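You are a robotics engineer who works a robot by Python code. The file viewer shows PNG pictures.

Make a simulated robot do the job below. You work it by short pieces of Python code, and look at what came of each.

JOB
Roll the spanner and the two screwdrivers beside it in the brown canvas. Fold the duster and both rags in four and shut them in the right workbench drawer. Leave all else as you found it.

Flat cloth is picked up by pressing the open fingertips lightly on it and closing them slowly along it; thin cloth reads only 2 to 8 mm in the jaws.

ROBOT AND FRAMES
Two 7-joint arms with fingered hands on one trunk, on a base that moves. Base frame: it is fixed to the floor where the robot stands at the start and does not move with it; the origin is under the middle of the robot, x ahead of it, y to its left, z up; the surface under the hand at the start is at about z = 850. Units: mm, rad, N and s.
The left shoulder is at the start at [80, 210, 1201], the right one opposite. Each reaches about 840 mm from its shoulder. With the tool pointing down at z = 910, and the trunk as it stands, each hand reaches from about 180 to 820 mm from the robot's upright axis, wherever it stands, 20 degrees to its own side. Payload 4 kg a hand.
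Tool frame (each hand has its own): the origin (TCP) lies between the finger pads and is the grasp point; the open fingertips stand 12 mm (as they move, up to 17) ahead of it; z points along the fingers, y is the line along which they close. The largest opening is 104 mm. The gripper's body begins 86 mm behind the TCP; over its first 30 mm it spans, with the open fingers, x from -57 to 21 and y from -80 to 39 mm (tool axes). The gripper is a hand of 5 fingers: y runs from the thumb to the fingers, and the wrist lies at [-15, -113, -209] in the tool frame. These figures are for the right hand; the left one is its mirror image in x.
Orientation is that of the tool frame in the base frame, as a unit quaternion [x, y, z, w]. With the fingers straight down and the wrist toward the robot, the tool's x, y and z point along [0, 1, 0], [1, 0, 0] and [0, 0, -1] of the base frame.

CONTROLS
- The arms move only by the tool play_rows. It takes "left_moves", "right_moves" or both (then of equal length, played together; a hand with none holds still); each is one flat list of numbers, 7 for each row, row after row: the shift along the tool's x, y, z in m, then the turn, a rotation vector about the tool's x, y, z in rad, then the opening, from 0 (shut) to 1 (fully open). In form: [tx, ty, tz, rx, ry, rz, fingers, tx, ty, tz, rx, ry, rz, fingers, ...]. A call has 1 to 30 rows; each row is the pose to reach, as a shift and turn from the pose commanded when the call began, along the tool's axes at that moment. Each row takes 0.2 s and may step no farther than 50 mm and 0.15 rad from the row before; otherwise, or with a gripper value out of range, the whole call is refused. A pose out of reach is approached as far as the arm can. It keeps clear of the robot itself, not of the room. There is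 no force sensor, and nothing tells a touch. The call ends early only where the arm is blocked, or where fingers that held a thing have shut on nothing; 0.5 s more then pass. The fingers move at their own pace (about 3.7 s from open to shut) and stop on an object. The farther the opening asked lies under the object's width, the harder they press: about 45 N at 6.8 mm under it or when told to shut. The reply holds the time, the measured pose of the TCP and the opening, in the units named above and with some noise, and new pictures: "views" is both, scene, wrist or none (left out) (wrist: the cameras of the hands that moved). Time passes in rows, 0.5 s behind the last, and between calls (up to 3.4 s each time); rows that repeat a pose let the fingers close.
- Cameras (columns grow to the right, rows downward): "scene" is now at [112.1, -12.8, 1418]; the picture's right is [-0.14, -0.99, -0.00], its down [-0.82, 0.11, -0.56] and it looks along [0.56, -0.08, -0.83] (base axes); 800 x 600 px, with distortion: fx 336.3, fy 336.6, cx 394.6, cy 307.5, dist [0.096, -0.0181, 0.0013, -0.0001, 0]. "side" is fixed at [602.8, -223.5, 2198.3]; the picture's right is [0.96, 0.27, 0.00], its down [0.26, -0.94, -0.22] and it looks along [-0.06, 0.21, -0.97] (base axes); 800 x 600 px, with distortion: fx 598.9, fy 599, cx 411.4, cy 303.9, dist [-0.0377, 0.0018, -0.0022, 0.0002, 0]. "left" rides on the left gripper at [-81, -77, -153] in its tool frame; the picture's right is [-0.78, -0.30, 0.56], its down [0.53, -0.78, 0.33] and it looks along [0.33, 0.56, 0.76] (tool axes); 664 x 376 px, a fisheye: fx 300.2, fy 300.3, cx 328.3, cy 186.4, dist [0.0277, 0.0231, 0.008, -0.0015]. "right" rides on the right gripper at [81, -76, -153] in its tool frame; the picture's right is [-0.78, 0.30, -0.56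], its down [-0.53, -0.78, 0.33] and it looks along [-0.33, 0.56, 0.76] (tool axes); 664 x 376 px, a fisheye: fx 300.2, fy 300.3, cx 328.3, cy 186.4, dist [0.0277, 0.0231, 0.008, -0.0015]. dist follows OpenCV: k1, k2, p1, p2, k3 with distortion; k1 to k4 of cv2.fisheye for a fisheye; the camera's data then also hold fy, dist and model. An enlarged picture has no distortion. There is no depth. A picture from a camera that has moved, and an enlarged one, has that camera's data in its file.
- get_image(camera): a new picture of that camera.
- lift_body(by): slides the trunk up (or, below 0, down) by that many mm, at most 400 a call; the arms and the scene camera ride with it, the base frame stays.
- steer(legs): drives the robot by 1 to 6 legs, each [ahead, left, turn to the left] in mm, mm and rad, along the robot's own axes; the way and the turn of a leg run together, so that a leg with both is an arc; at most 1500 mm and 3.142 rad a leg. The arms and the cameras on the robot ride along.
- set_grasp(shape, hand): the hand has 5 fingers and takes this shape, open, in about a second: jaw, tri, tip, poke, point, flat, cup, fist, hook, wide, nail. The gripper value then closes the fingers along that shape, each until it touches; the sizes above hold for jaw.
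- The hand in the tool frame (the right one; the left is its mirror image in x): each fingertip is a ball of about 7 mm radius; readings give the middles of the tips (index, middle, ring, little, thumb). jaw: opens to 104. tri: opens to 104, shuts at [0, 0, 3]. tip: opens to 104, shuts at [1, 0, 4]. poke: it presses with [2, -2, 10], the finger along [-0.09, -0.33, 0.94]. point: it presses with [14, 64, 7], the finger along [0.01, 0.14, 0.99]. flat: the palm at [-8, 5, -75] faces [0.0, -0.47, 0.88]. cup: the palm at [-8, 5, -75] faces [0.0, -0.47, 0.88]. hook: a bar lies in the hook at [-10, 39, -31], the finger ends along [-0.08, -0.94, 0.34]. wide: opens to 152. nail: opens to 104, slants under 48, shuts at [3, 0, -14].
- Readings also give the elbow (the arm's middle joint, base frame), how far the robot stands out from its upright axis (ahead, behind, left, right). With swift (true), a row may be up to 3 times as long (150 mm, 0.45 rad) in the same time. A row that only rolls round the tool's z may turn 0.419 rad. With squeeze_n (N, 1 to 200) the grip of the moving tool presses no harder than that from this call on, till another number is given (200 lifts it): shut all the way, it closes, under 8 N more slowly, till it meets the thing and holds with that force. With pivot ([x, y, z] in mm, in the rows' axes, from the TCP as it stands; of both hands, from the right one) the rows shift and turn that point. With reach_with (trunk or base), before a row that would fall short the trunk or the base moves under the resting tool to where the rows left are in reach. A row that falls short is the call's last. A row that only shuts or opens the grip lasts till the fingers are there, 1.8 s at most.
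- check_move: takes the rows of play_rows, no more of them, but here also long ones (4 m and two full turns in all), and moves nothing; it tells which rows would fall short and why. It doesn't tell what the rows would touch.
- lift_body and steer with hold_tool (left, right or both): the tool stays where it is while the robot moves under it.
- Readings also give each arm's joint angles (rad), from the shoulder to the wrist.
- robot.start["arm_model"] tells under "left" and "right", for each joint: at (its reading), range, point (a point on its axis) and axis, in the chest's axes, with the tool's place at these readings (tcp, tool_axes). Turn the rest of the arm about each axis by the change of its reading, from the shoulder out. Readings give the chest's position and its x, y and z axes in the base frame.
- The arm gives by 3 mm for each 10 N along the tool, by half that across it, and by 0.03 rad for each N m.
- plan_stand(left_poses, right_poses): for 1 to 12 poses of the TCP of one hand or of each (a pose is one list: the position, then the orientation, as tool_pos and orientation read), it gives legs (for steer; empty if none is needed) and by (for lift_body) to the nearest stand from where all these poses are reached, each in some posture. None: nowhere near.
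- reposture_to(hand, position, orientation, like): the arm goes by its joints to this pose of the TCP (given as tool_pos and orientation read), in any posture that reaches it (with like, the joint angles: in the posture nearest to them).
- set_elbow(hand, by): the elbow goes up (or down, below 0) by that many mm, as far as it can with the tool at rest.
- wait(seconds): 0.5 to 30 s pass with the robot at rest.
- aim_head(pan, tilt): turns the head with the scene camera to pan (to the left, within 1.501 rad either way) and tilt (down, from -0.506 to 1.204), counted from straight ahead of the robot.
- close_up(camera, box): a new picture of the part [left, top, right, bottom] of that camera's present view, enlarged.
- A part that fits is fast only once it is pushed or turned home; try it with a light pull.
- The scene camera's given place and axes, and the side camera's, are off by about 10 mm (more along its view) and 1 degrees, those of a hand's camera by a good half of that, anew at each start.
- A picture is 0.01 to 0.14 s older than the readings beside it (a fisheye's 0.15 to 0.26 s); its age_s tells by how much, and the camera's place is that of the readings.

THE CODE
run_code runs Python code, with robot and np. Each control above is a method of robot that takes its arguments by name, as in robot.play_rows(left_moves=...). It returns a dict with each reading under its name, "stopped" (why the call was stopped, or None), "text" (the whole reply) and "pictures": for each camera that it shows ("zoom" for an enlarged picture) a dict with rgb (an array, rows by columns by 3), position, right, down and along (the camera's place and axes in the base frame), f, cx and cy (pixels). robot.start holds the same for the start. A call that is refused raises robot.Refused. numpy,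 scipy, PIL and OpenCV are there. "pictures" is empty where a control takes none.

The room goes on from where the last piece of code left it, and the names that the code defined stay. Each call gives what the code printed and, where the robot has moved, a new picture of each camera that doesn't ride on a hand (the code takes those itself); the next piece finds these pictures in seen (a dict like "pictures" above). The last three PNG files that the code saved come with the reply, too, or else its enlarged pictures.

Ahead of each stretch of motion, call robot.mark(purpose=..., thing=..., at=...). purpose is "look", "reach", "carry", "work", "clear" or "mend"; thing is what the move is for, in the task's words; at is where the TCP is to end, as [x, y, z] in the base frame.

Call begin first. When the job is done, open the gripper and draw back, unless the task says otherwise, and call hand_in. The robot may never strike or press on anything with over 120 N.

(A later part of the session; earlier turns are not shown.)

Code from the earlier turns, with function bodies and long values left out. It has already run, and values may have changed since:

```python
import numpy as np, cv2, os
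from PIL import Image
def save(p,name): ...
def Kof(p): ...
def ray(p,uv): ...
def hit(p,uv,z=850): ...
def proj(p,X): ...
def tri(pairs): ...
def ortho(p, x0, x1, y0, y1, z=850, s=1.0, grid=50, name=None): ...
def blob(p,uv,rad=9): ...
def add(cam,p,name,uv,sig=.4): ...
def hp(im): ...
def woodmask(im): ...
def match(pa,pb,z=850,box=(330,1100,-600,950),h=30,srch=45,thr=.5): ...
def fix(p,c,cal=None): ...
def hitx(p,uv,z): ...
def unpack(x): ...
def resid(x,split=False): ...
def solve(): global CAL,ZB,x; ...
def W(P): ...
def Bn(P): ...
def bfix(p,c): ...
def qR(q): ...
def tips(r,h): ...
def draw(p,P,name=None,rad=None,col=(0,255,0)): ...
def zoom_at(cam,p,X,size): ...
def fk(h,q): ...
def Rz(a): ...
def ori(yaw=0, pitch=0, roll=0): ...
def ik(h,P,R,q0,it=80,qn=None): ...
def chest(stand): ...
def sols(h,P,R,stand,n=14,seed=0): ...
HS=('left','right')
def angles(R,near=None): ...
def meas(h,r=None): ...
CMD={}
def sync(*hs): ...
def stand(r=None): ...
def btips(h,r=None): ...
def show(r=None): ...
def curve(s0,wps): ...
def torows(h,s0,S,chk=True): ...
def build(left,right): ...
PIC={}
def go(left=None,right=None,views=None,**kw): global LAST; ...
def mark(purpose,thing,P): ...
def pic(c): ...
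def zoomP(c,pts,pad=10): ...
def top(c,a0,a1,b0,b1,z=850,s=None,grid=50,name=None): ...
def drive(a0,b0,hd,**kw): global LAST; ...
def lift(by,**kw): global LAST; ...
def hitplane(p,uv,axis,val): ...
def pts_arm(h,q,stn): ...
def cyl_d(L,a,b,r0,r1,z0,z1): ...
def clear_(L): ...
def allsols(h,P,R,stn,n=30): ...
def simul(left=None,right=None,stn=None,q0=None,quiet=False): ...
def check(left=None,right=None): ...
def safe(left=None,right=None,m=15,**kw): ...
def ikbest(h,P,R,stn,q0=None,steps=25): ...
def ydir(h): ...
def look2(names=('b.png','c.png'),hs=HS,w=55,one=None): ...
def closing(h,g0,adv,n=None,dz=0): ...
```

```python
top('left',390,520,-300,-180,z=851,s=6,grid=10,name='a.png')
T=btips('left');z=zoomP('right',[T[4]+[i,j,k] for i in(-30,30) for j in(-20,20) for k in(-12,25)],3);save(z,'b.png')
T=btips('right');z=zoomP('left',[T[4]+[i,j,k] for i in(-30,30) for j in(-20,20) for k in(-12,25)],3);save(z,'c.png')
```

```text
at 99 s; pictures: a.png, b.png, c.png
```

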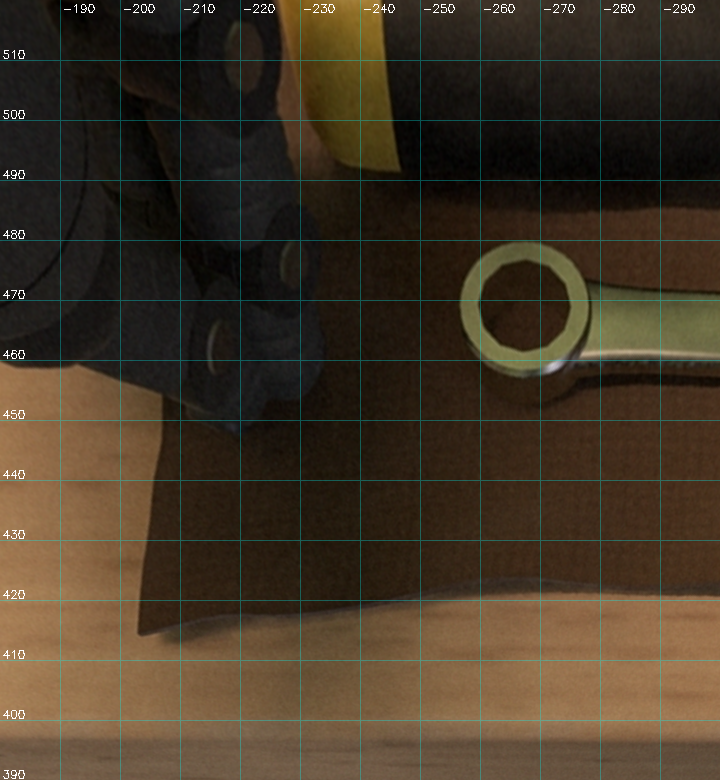

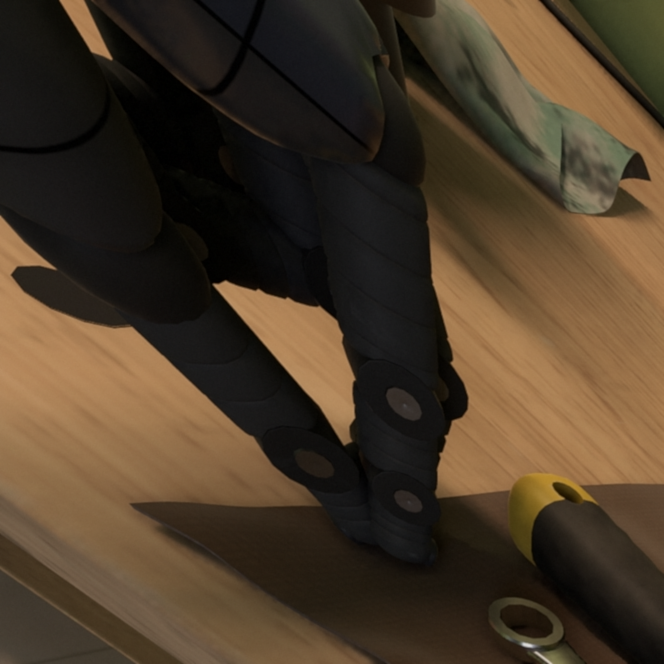

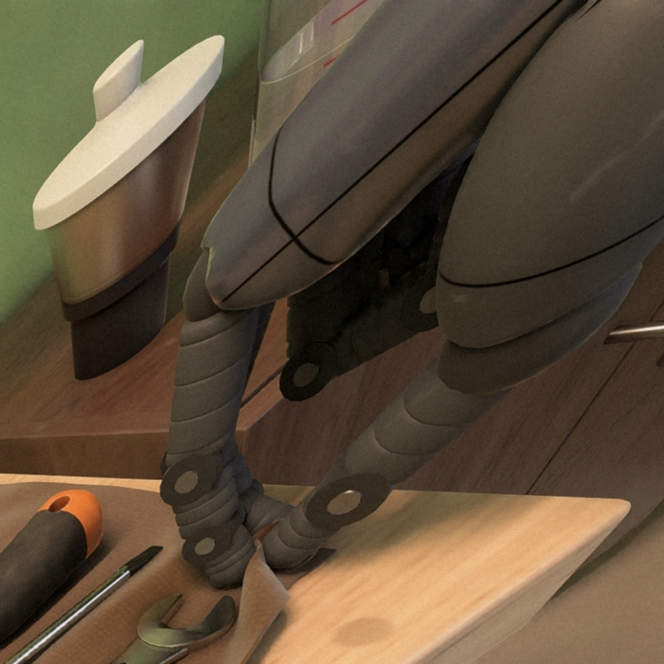

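```python
go([(2,[453,-218,868,-10,3,-2,12]),(6,[438,-218,868,-10,2,-2,42]),(1,[438,-218,864]),(2,[438,-218,860.2])])
print(btips('left')[[0,1,4]])
def side_look(h,name=None,w=45):
    o='right' if h=='left' else 'left';T=btips(h);c=T[[0,1,4]].mean(0)
    z=zoomP(o,[c+[i,j,k] for i in(-w,w) for j in(-20,20) for k in(-12,25)],3)
    if name: save(z,name)
    return z['rgb']
A=side_look('left')
go(closing('left',42,0),squeeze_n=25)
print(btips('left')[[0,1,4]])
Image.fromarray(np.hstack([A,side_look('left')])).save('a.png');look2(one='b.png')
```

```text
["left joints allow a turn about the tool's z of: [1.222, -1.396]"]
t 101.5 stopped None stand [  88.4 -343.9    2.1 1240. ]
  left cmd [ 438.  -218.   860.2  -10.     2.    -2.    42. ] meas [ 437.4 -218.2  862.9  -10.1    2.1   -2.4   39.4] elb [109.  23. 987.] q [-1.36 -0.52  0.75  2.19  0.02 -1.18  0.59]
  right cmd [ 453.8 -453.1  860.3   10.     0.     2.     0. ] meas [ 454.5 -454.2  862.1    9.9    0.     1.8    3.8] elb [ 218. -764. 1032.] q [ 1.33  0.77 -2.17  2.16  0.1  -1.24  0.99]
[[ 463.61 -232.14  860.62]
 [ 465.8  -214.49  859.15]
 [ 409.52 -213.2   858.95]]
["left joints allow a turn about the tool's z of: [1.222, -1.396]"]
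t 106.1 stopped None stand [  88.5 -343.9    2.1 1239.9]
  left cmd [ 438.  -218.   860.2  -10.     2.    -2.     0. ] meas [ 437.8 -218.8  862.   -10.1    2.2   -2.3    1.1] elb [109.  23. 987.] q [-1.36 -0.52  0.75  2.18  0.02 -1.17  0.59]
  right cmd [ 453.8 -453.1  860.3   10.     0.     2.     0. ] meas [ 454.5 -454.2  862.1    9.9    0.     1.8    3.8] elb [ 218. -764. 1032.] q [ 1.33  0.77 -2.17  2.16  0.1  -1.24  0.99]
[[ 447.   -227.51  858.87]
 [ 442.09 -212.54  860.24]
 [ 435.64 -221.09  861.44]]
at 107 s; pictures: scene, side, a.png, b.png
```

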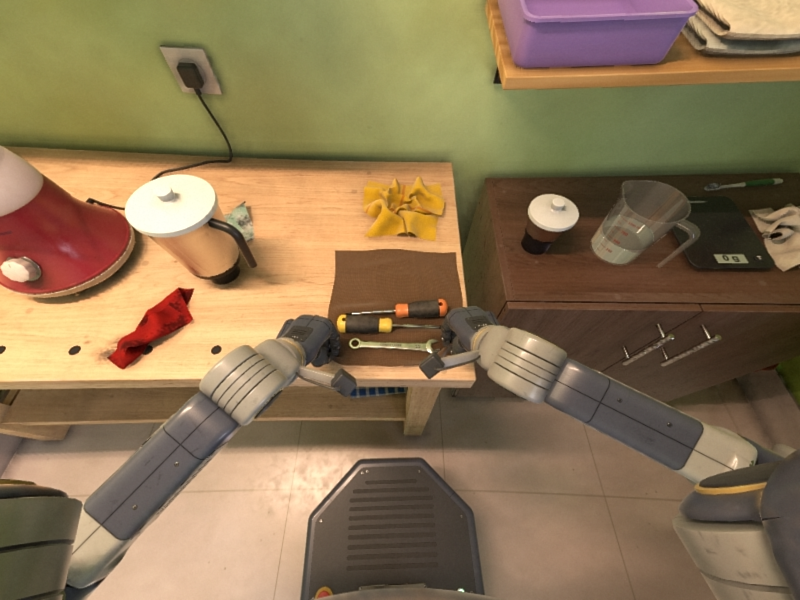

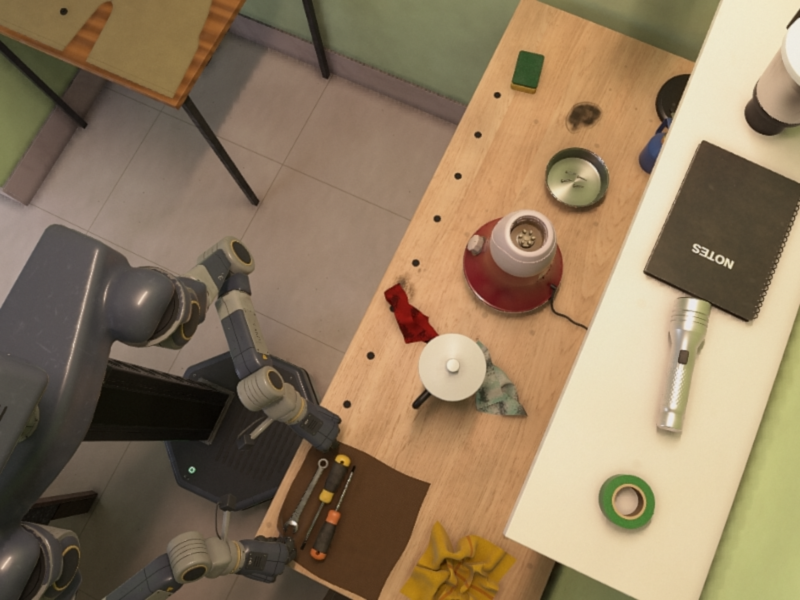

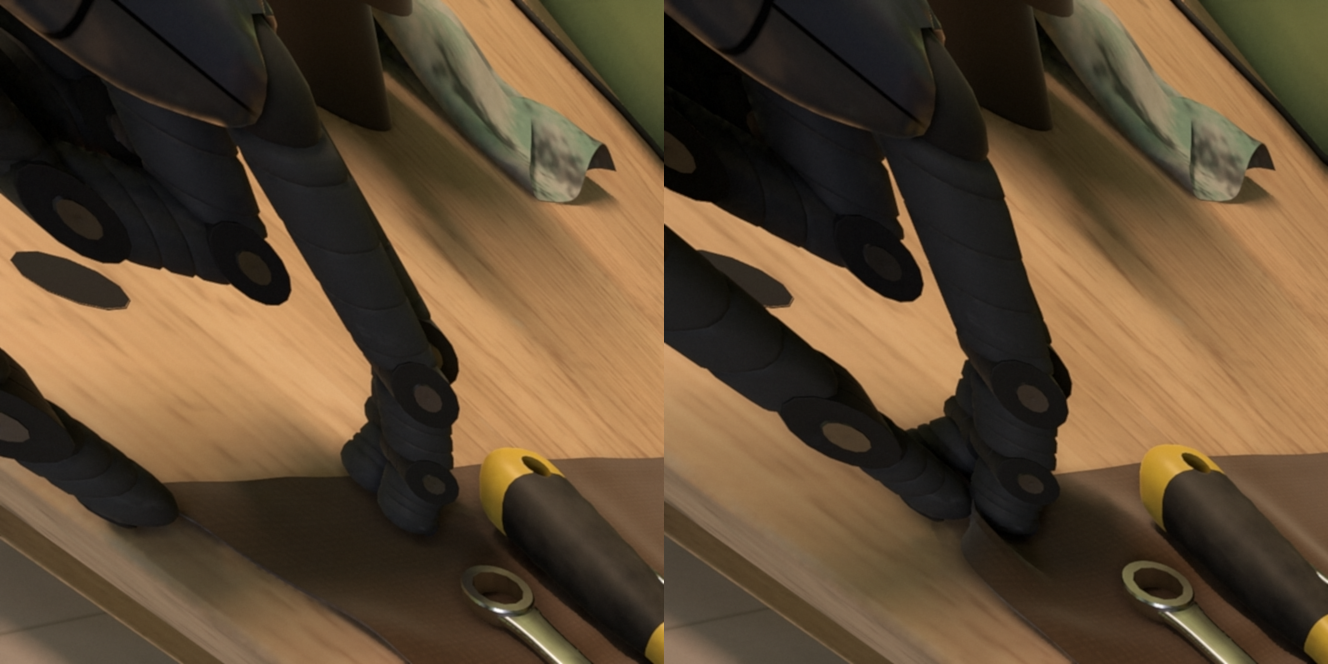

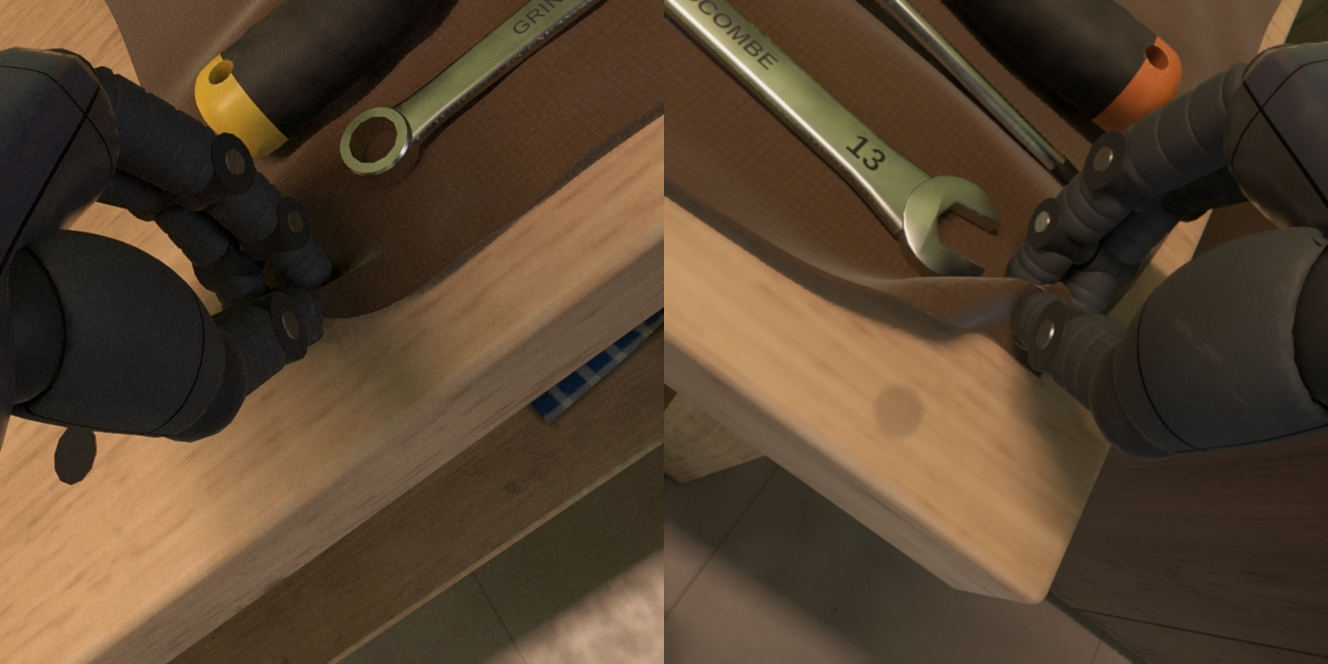

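```python
mark('work','brown canvas',[590,-218,885])
wl=[(4,[452,-218,885,-10,-2,-2]),(6,[505,-217,903,-10,-12,-2])]
wr=[(4,[464,-454,885,10,-3,2]),(6,[514,-456,903,10,-12,2])]
safe(wl,wr,m=5)
def views(a0=400,a1=720,b0=-510,b1=-180,z=870):
    top('side',a0,a1,b0,b1,z=z,s=2.6,grid=50,name='a.png')
    zz=zoomP('scene',[[a,b,k] for a in(a0,a1) for b in(b0,b1) for k in(850,900)],2);save(zz,'b.png');PIC['sz']=zz
    Image.fromarray(np.hstack([pic('left')['rgb'],pic('right')['rgb']])).save('c.png')
views()
```

```text
left err 0.0 margin 0.32 {'jar': 87, 'bench': 54} q [-1.18  0.5   1.19  1.93 -0.32 -1.68 -0.37] elb [ 199. -262.  973.]
right err 0.0 margin 0.39 {'bench': 53} q [ 0.92  0.85 -1.55  1.95  0.6  -1.5   0.78] elb [ 302. -735. 1042.]
arm-arm 57
10 rows in reach
["left joints allow a turn about the tool's z of: [0.873, -3.316]", "right joints allow a turn about the tool's z of: [2.094, -3.665]"]
t 109.6 stopped None stand [  90.1 -344.3    2.1 1240.4]
  left cmd [ 505. -217.  903.  -10.  -12.   -2.    0.] meas [ 504.9 -217.1  901.8   -9.8  -12.    -1.8    0. ] elb [ 196. -260.  971.] q [-1.2   0.48  1.21  1.95 -0.31 -1.68 -0.36]
  right cmd [ 514. -456.  903.   10.  -12.    2.    0.] meas [ 514.8 -457.5  902.3    9.9  -11.9    2.1    3.5] elb [ 300. -736. 1040.] q [ 0.92  0.84 -1.56  1.96  0.59 -1.5   0.79]
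at 110 s; pictures: scene, side, a.png, b.png, c.png
```

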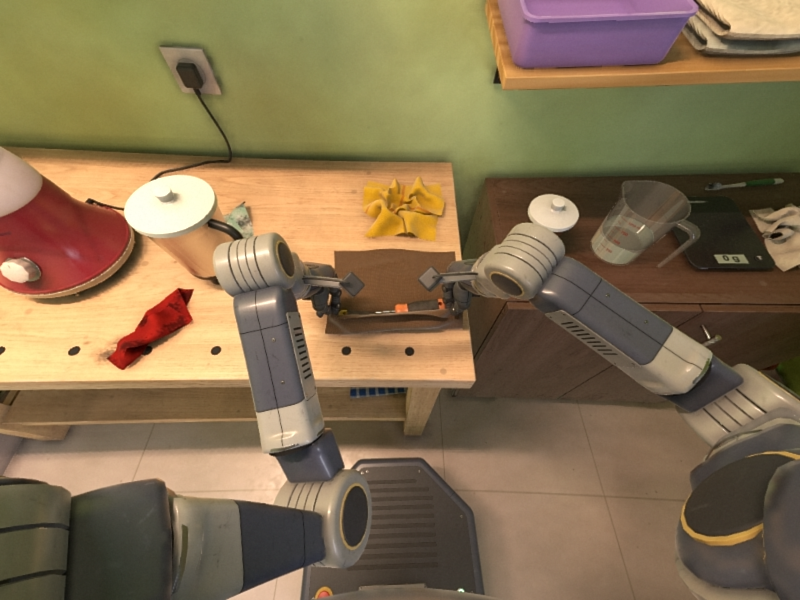

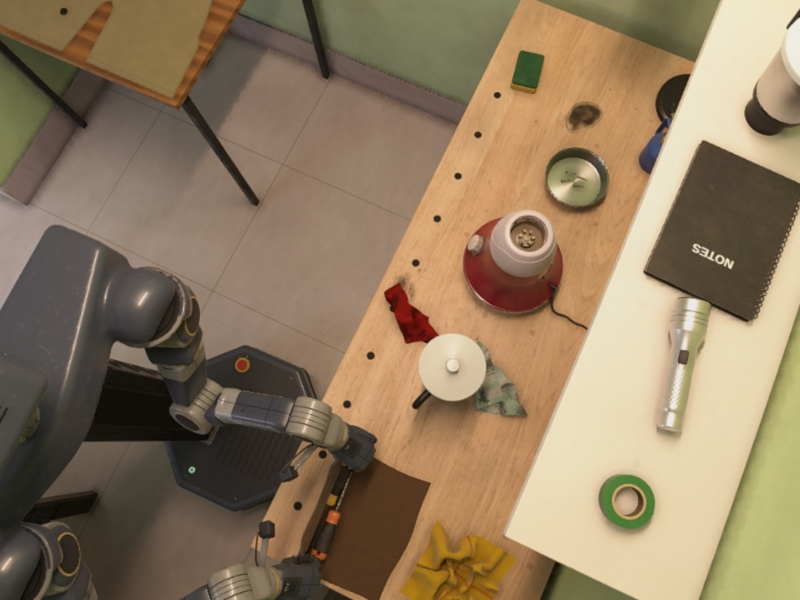

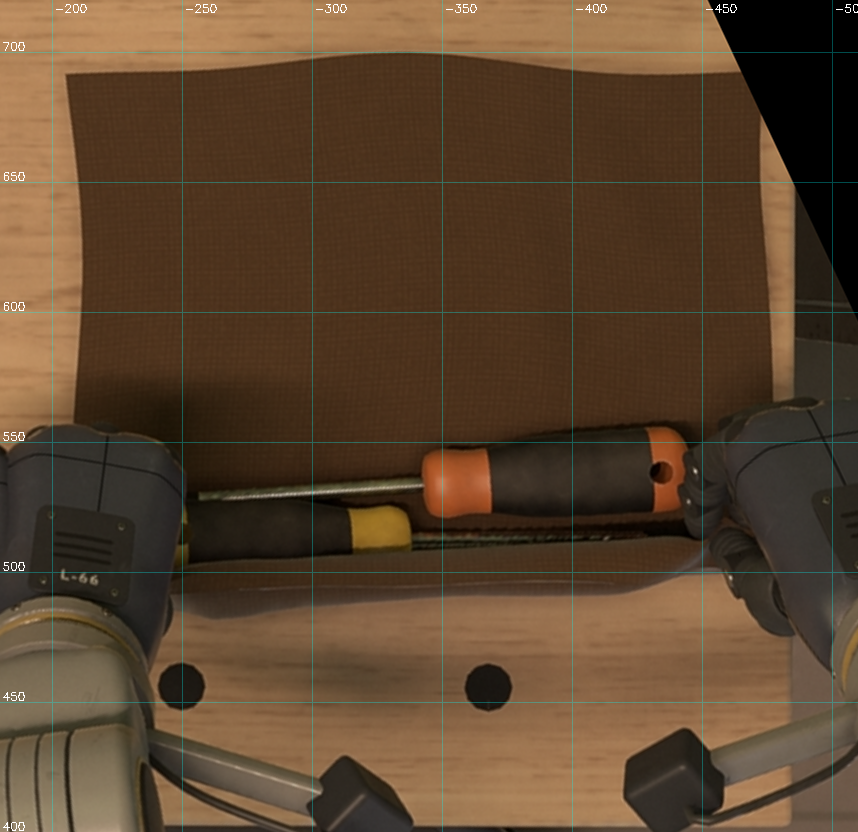

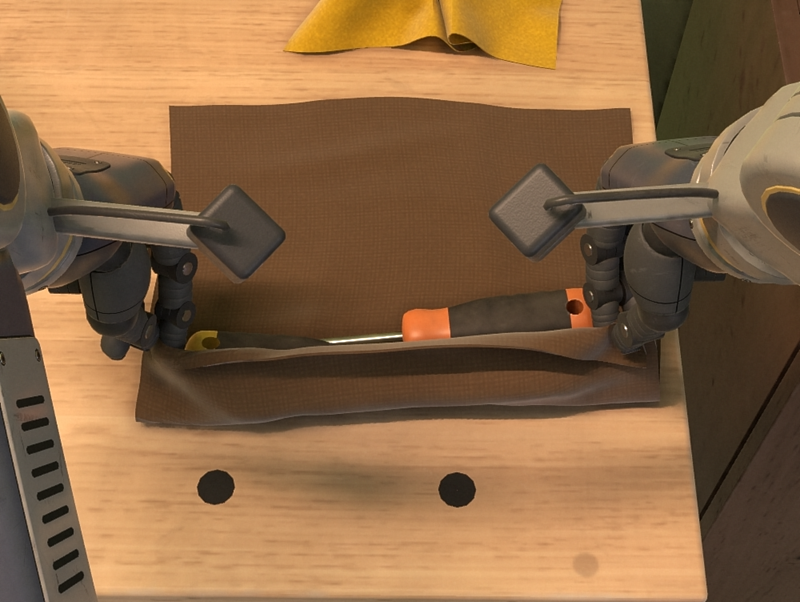

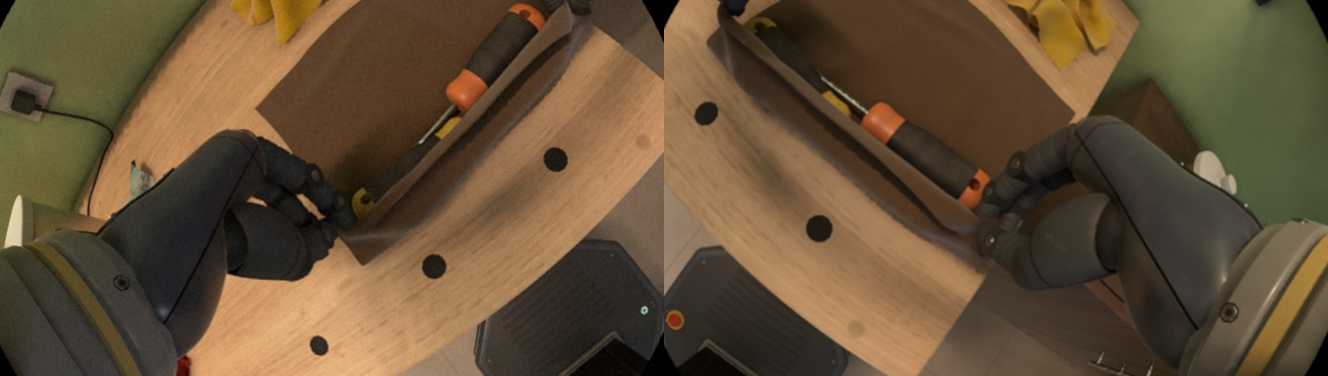

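```python
wl=[(5,[548,-216,905,-10,-22,-2]),(4,[578,-216,893,-10,-30,-2])]
wr=[(5,[555,-457,905,10,-22,2]),(4,[585,-457,893,10,-30,2])]
safe(wl,wr,m=5);views()
```

```text
left err 0.0 margin 0.26 {'jar': 69, 'bench': 63} q [-0.74  0.86  0.97  1.33 -0.63 -1.74 -0.41] elb [ 317. -286. 1037.]
right err 0.0 margin 0.43 {'bench': 63} q [ 0.55  1.03 -1.3   1.37  0.95 -1.57  0.59] elb [ 389. -692. 1084.]
arm-arm 40
9 rows in reach
["left joints allow a turn about the tool's z of: [1.745, -1.745]", "right joints allow a turn about the tool's z of: [1.745, -1.745]"]
t 111.9 stopped None stand [  91.2 -344.2    2.1 1240.4]
  left cmd [ 578. -216.  893.  -10.  -30.   -2.    0.] meas [ 577.8 -216.4  892.    -9.7  -29.9   -1.8    0. ] elb [ 314. -285. 1032.] q [-0.74  0.84  0.96  1.36 -0.61 -1.75 -0.41]
  right cmd [ 585. -457.  893.   10.  -30.    2.    0.] meas [ 585.6 -458.1  892.8   10.   -30.1    1.9    3.5] elb [ 386. -692. 1080.] q [ 0.54  1.03 -1.29  1.38  0.93 -1.59  0.59]
at 112 s; pictures: scene, side, a.png, b.png, c.png
```

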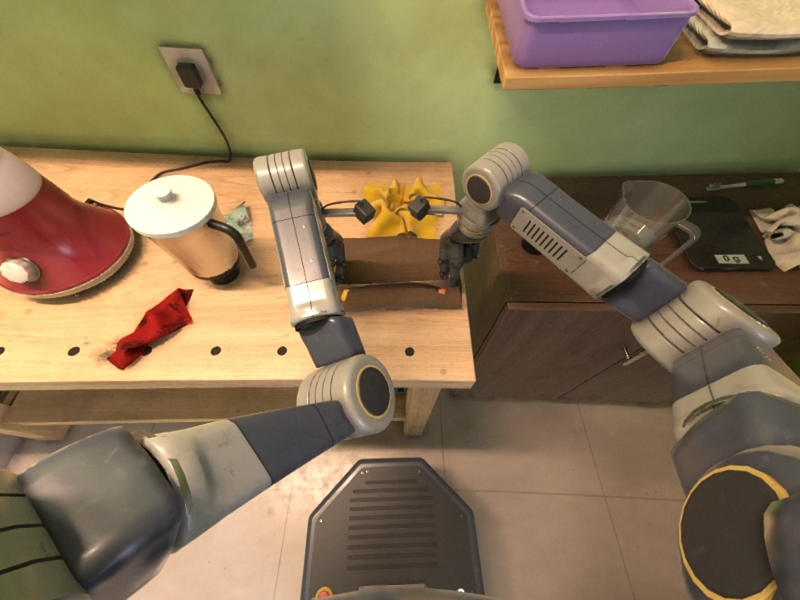

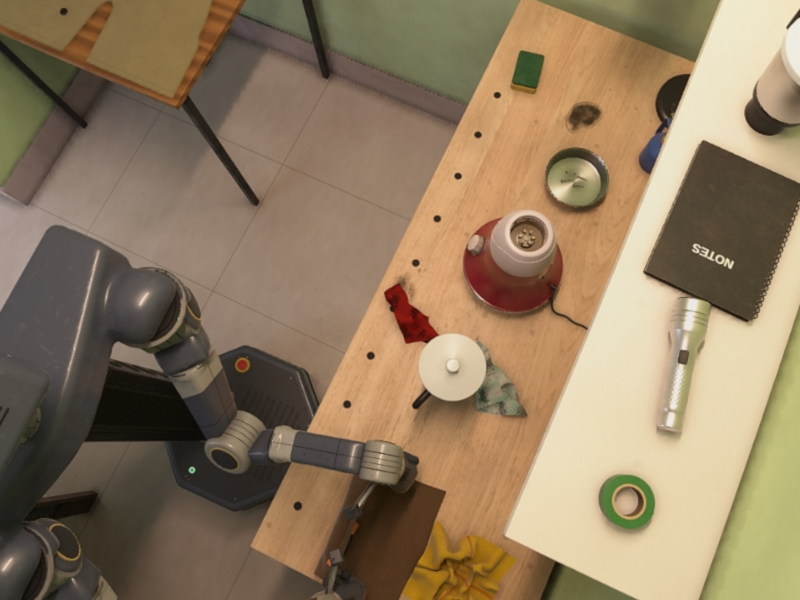

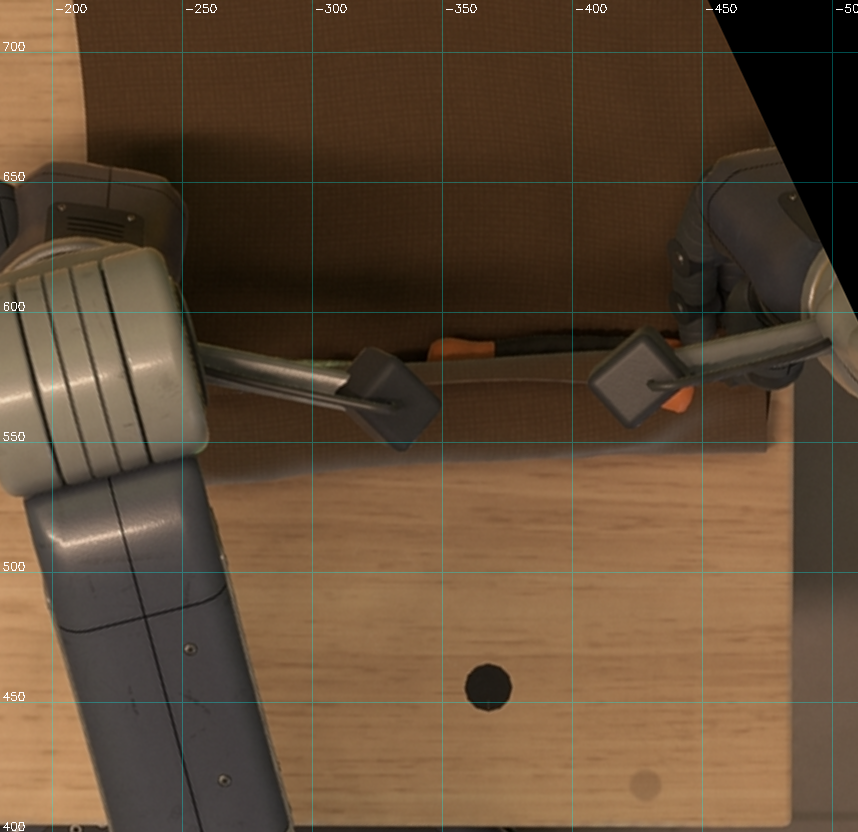

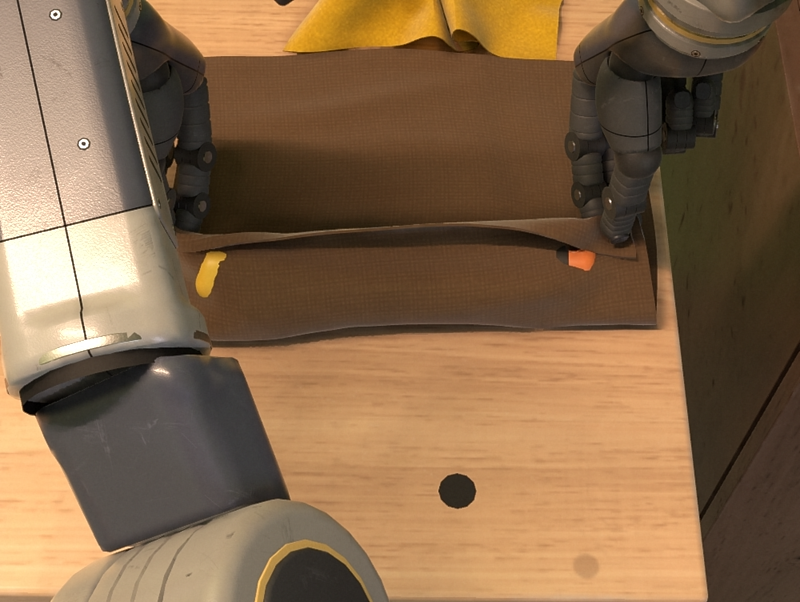

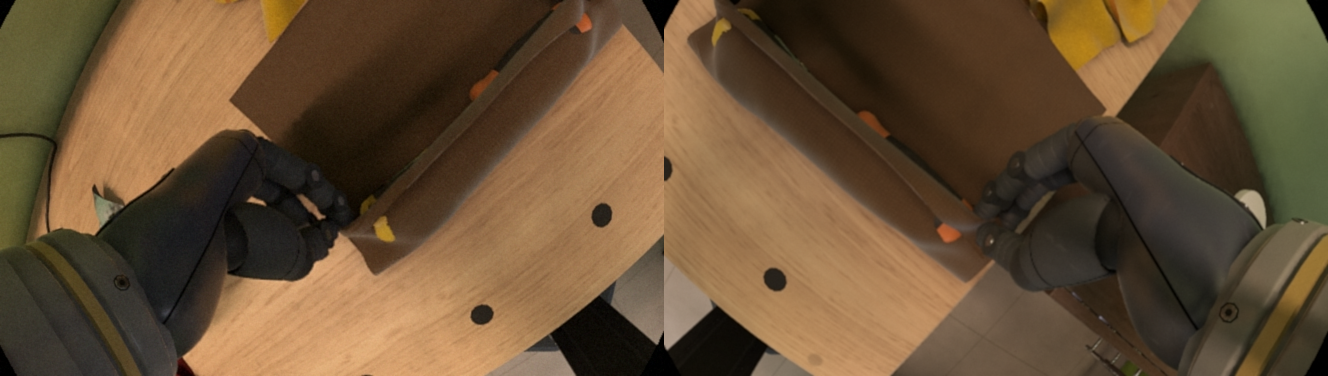

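```python
go([(3,[579,-217,884,-10,-30,-2])],[(3,[587,-456,884,10,-30,2])])
go([(1,[None]*6+[20])],[(1,[None]*6+[22])])
mark('clear','brown canvas',[540,-240,940])
wl=[(3,[592,-205,900,-10,-28,-2,30]),(4,[580,-205,935,-10,-10,-2,50]),(5,[545,-235,950,-10,15,-4,72])]
wr=[(3,[600,-470,900,10,-28,2,30]),(4,[588,-470,935,10,-10,2,50]),(5,[553,-445,950,10,15,4,72])]
safe(wl,wr,m=5);views(450,760)
```

```text
["left joints allow a turn about the tool's z of: [1.745, -1.745]", "right joints allow a turn about the tool's z of: [1.745, -1.745]"]
t 112.9 stopped None stand [  91.2 -344.2    2.1 1239.9]
  left cmd [ 579. -217.  884.  -10.  -30.   -2.    0.] meas [ 578.6 -217.1  882.9   -9.7  -29.9   -1.8    0. ] elb [ 312. -283. 1029.] q [-0.74  0.83  0.96  1.34 -0.6  -1.73 -0.4 ]
  right cmd [ 587. -456.  884.   10.  -30.    2.    0.] meas [ 588.1 -456.9  883.4   10.   -30.1    1.9    2.4] elb [ 387. -690. 1081.] q [ 0.54  1.03 -1.31  1.35  0.94 -1.56  0.59]
["left joints allow a turn about the tool's z of: [1.745, -1.745]", "right joints allow a turn about the tool's z of: [1.745, -1.745]"]
t 114.9 stopped None stand [  91.3 -344.3    2.1 1240. ]
  left cmd [ 579. -217.  884.  -10.  -30.   -2.   20.] meas [ 578.4 -216.6  883.2   -9.7  -29.9   -1.7   20. ] elb [ 312. -283. 1029.] q [-0.74  0.83  0.96  1.35 -0.6  -1.73 -0.4 ]
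  right cmd [ 587. -456.  884.   10.  -30.    2.   22.] meas [ 588.  -457.5  883.    10.   -30.1    1.9   22.4] elb [ 387. -690. 1080.] q [ 0.54  1.03 -1.31  1.35  0.93 -1.55  0.59]
left err 0.0 margin 0.28 {'jar': 57, 'bench': 58} q [-1.53  0.19  1.39  2.11 -0.01 -1.25 -0.14] elb [ 146. -185.  945.]
right err 0.0 margin 0.43 {'bench': 58} q [ 1.18  0.7  -1.75  2.13  0.16 -1.17  0.8 ] elb [ 241. -736. 1014.]
arm-arm 47
12 rows in reach
["left joints allow a turn about the tool's z of: [1.396, -3.84]", "right joints allow a turn about the tool's z of: [1.047, -0.873]"]
t 117.7 stopped None stand [  89.7 -344.1    2.1 1240.8]
  left cmd [ 545. -235.  950.  -10.   15.   -4.   72.] meas [ 545.2 -234.8  950.1  -10.2   14.9   -3.9   72.1] elb [ 144. -195.  948.] q [-1.56  0.22  1.44  2.11 -0.01 -1.25 -0.19]
  right cmd [ 553. -445.  950.   10.   15.    4.   72.] meas [ 554.3 -445.8  949.3    9.7   14.9    4.2   72.9] elb [ 241. -736. 1014.] q [ 1.16  0.7  -1.74  2.13  0.16 -1.18  0.8 ]
at 118 s; pictures: scene, side, a.png, b.png, c.png
```

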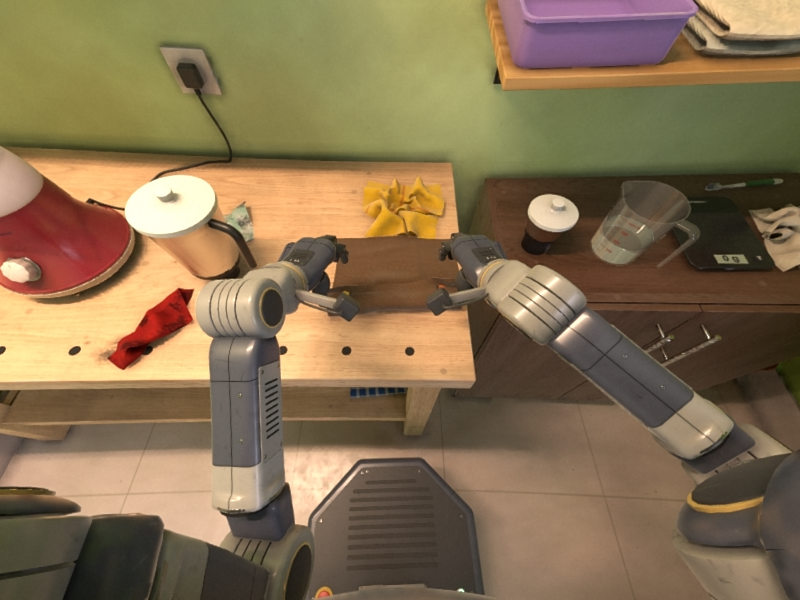

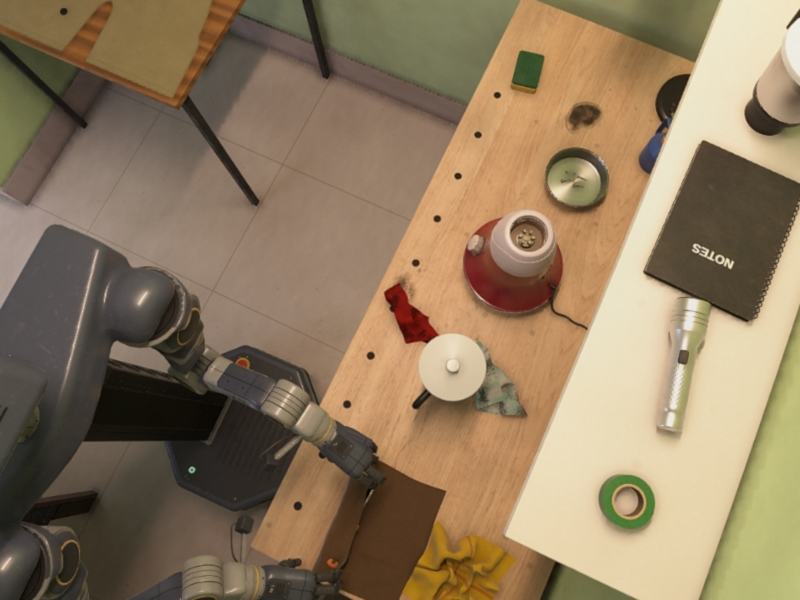

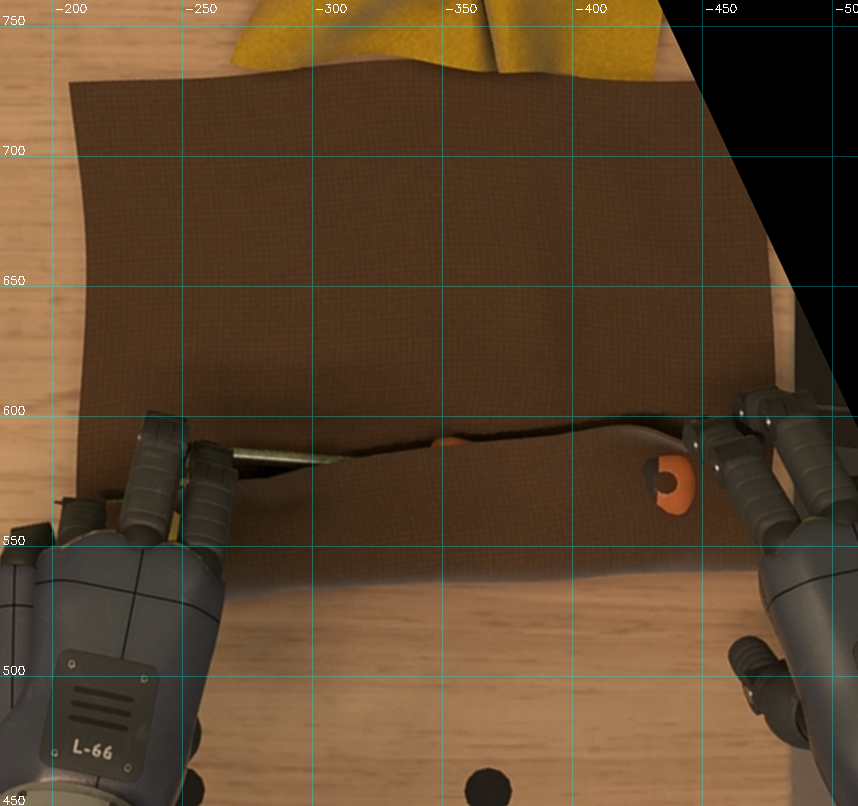

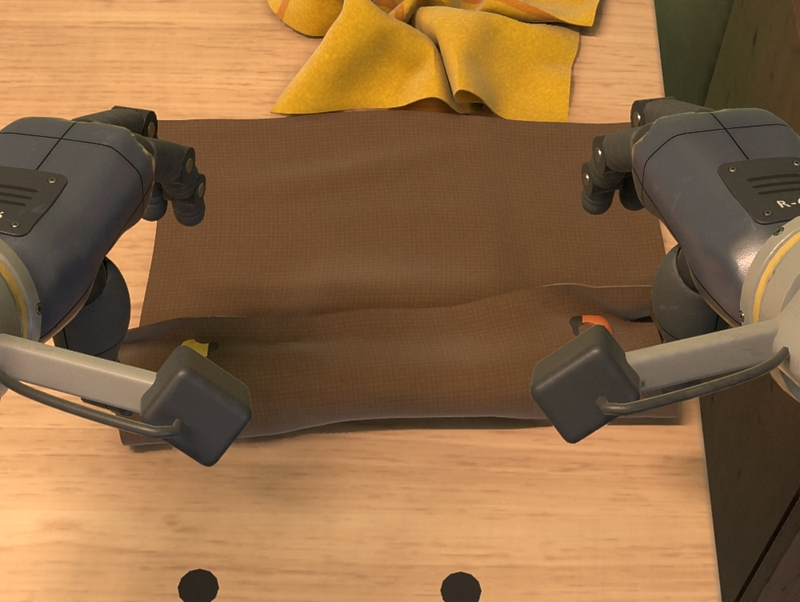

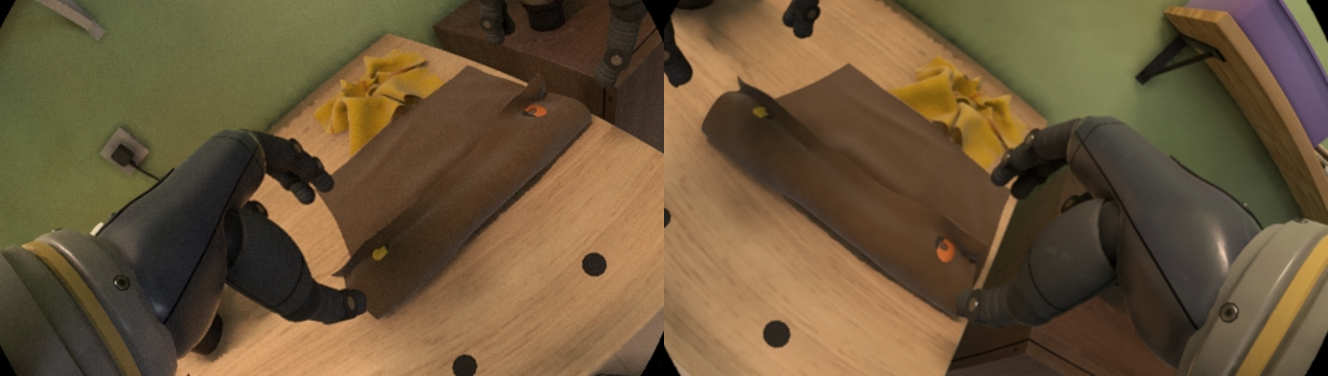

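```python
zl=zoomP('left',[[a,b,k] for a in(520,610) for b in(-480,-330) for k in(850,900)],5)
zr=zoomP('right',[[a,b,k] for a in(520,610) for b in(-350,-200) for k in(850,900)],5)
Image.fromarray(np.hstack([zl['rgb'],zr['rgb']])).save('a.png')
zl2=zoomP('left',[[a,b,k] for a in(520,610) for b in(-330,-200) for k in(850,900)],5)
zr2=zoomP('right',[[a,b,k] for a in(520,610) for b in(-480,-350) for k in(850,900)],5)
Image.fromarray(np.hstack([zl2['rgb'],zr2['rgb']])).save('b.png')
zs=top('side',510,630,-490,-200,z=885,s=4,grid=10,name='c.png')
```

```text
at 118 s; pictures: a.png, b.png, c.png
```

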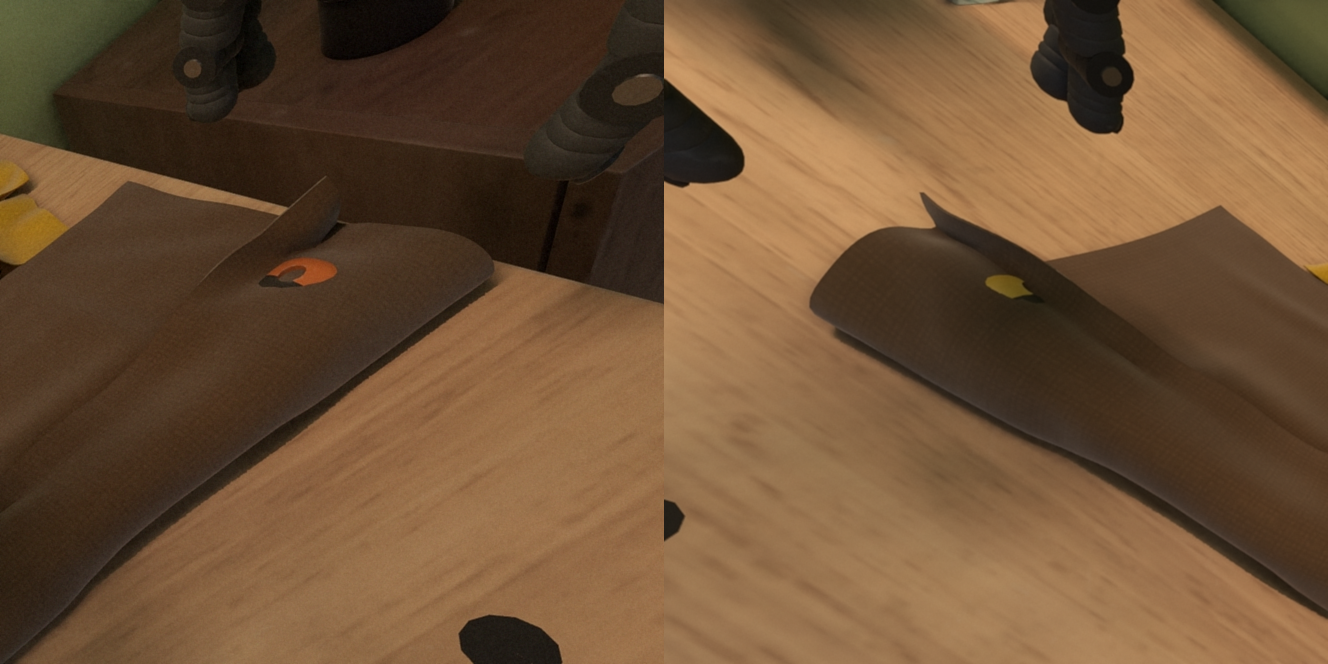

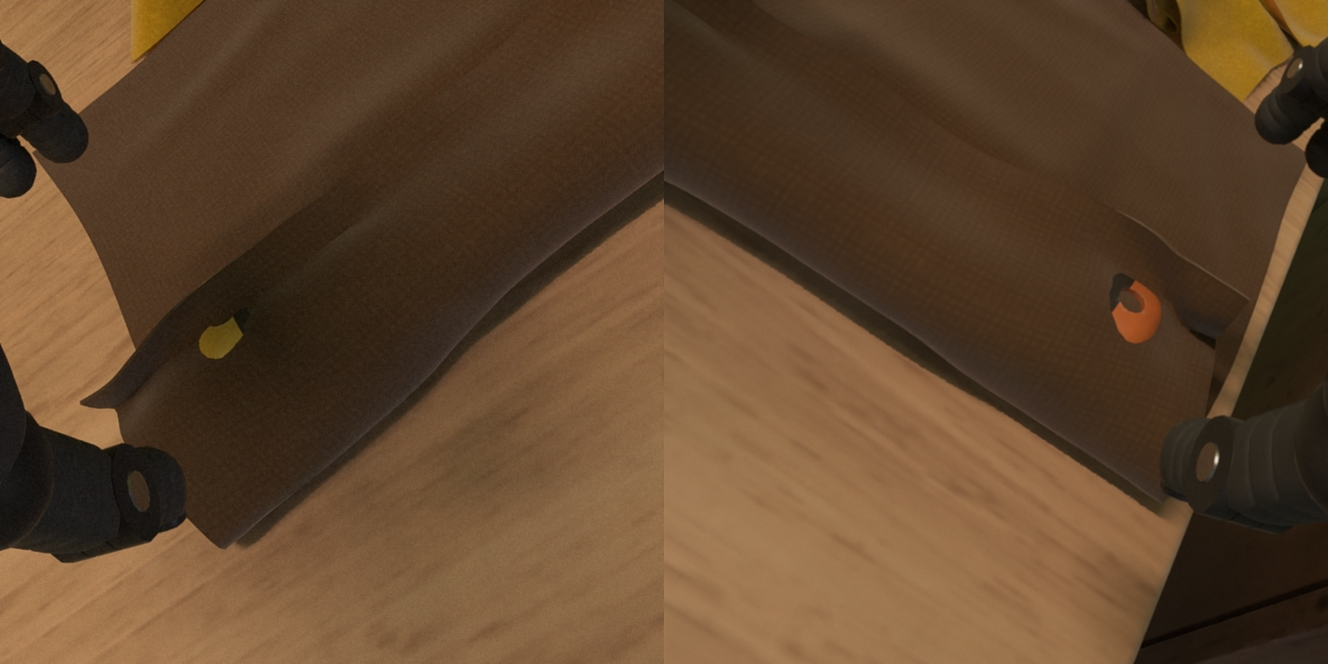

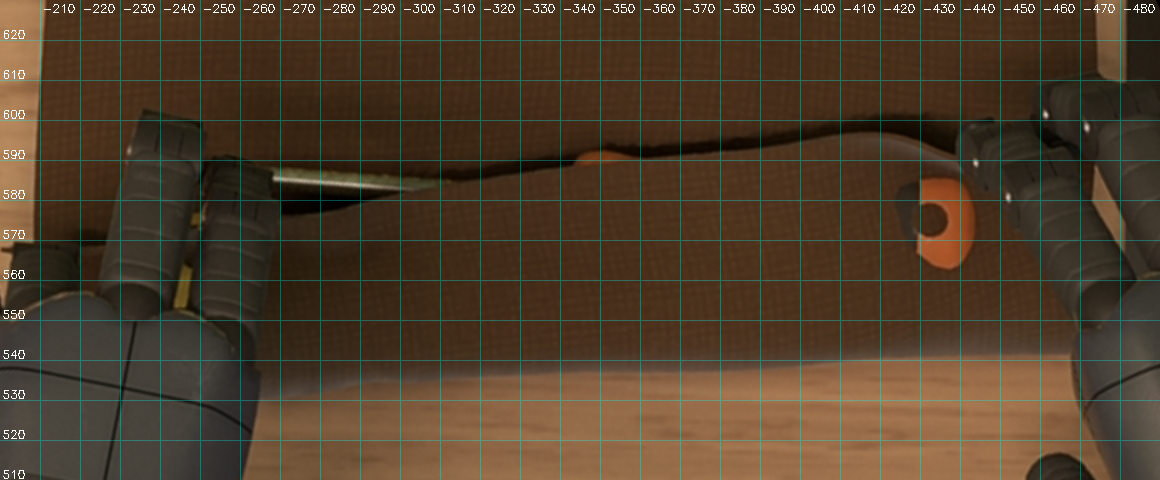

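```python
def at_tool(P,an,off,g):
    return list(np.array(P,float)-ori(*an)@np.array(off,float))+list(an)+[g]
def fing(h,g): return [(.8 if h=='left' else -.8),g/2+7.3,3.8]
A0={'left':557.5,'right':575.5};BF={'left':-263,'right':-416};AN={'left':(-13,10,-3),'right':(13,10,3)}
def cyc(h,phi,rho,psi0=-12):
    psi=np.radians(psi0+.65*phi)
    return at_tool([A0[h]+16.5*np.radians(phi)+rho*np.sin(psi),BF[h],868+rho*np.cos(psi)],AN[h],fing(h,72),72)
wl,wr=[[(5,cyc(h,0,38)),(3,cyc(h,0,23.5))] for h in HS]
mark('work','brown canvas',cyc('left',80,23.5))
safe(wl,wr,m=5)
print(btips('left')[[0,1,4]],btips('right')[[0,1,4]])
Image.fromarray(np.hstack([side_look('left',w=70),side_look('right',w=70)])).save('a.png')
```

```text
left err 0.0 margin 0.05 {'jar': 98, 'bench': 77} q [-1.82  0.66  1.95  2.04 -0.09 -1.09 -0.67] elb [ 102. -312. 1008.]
right err 0.0 margin 0.44 {'bench': 77} q [ 1.22  0.65 -1.94  2.04  0.08 -1.1   0.83] elb [ 230. -729. 1007.]
arm-arm 29
8 rows in reach
["left joints allow a turn about the tool's z of: [1.571, -0.873]", "right joints allow a turn about the tool's z of: [1.222, -0.873]"]
t 119.7 stopped None stand [  89.1 -344.6    2.1 1240.3]
  left cmd [ 510.3 -253.8  887.2  -13.    10.    -3.    72. ] meas [ 509.4 -253.8  887.9  -13.    10.1   -2.9   72.1] elb [ 102. -315. 1010.] q [-1.82  0.67  1.97  2.06 -0.08 -1.09 -0.69]
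  right cmd [ 528.3 -425.2  887.2   13.    10.     3.    72. ] meas [ 528.5 -427.1  886.6   12.9    9.9    3.1   72.9] elb [ 230. -730. 1006.] q [ 1.2   0.65 -1.93  2.04  0.08 -1.1   0.83]
[[ 549.22 -272.33  892.13]
 [ 553.46 -254.84  891.54]
 [ 467.63 -244.07  877.42]] [[ 567.79 -408.46  891.21]
 [ 572.44 -425.83  890.42]
 [ 486.62 -436.61  875.72]]
at 120 s; pictures: scene, side, a.png
```

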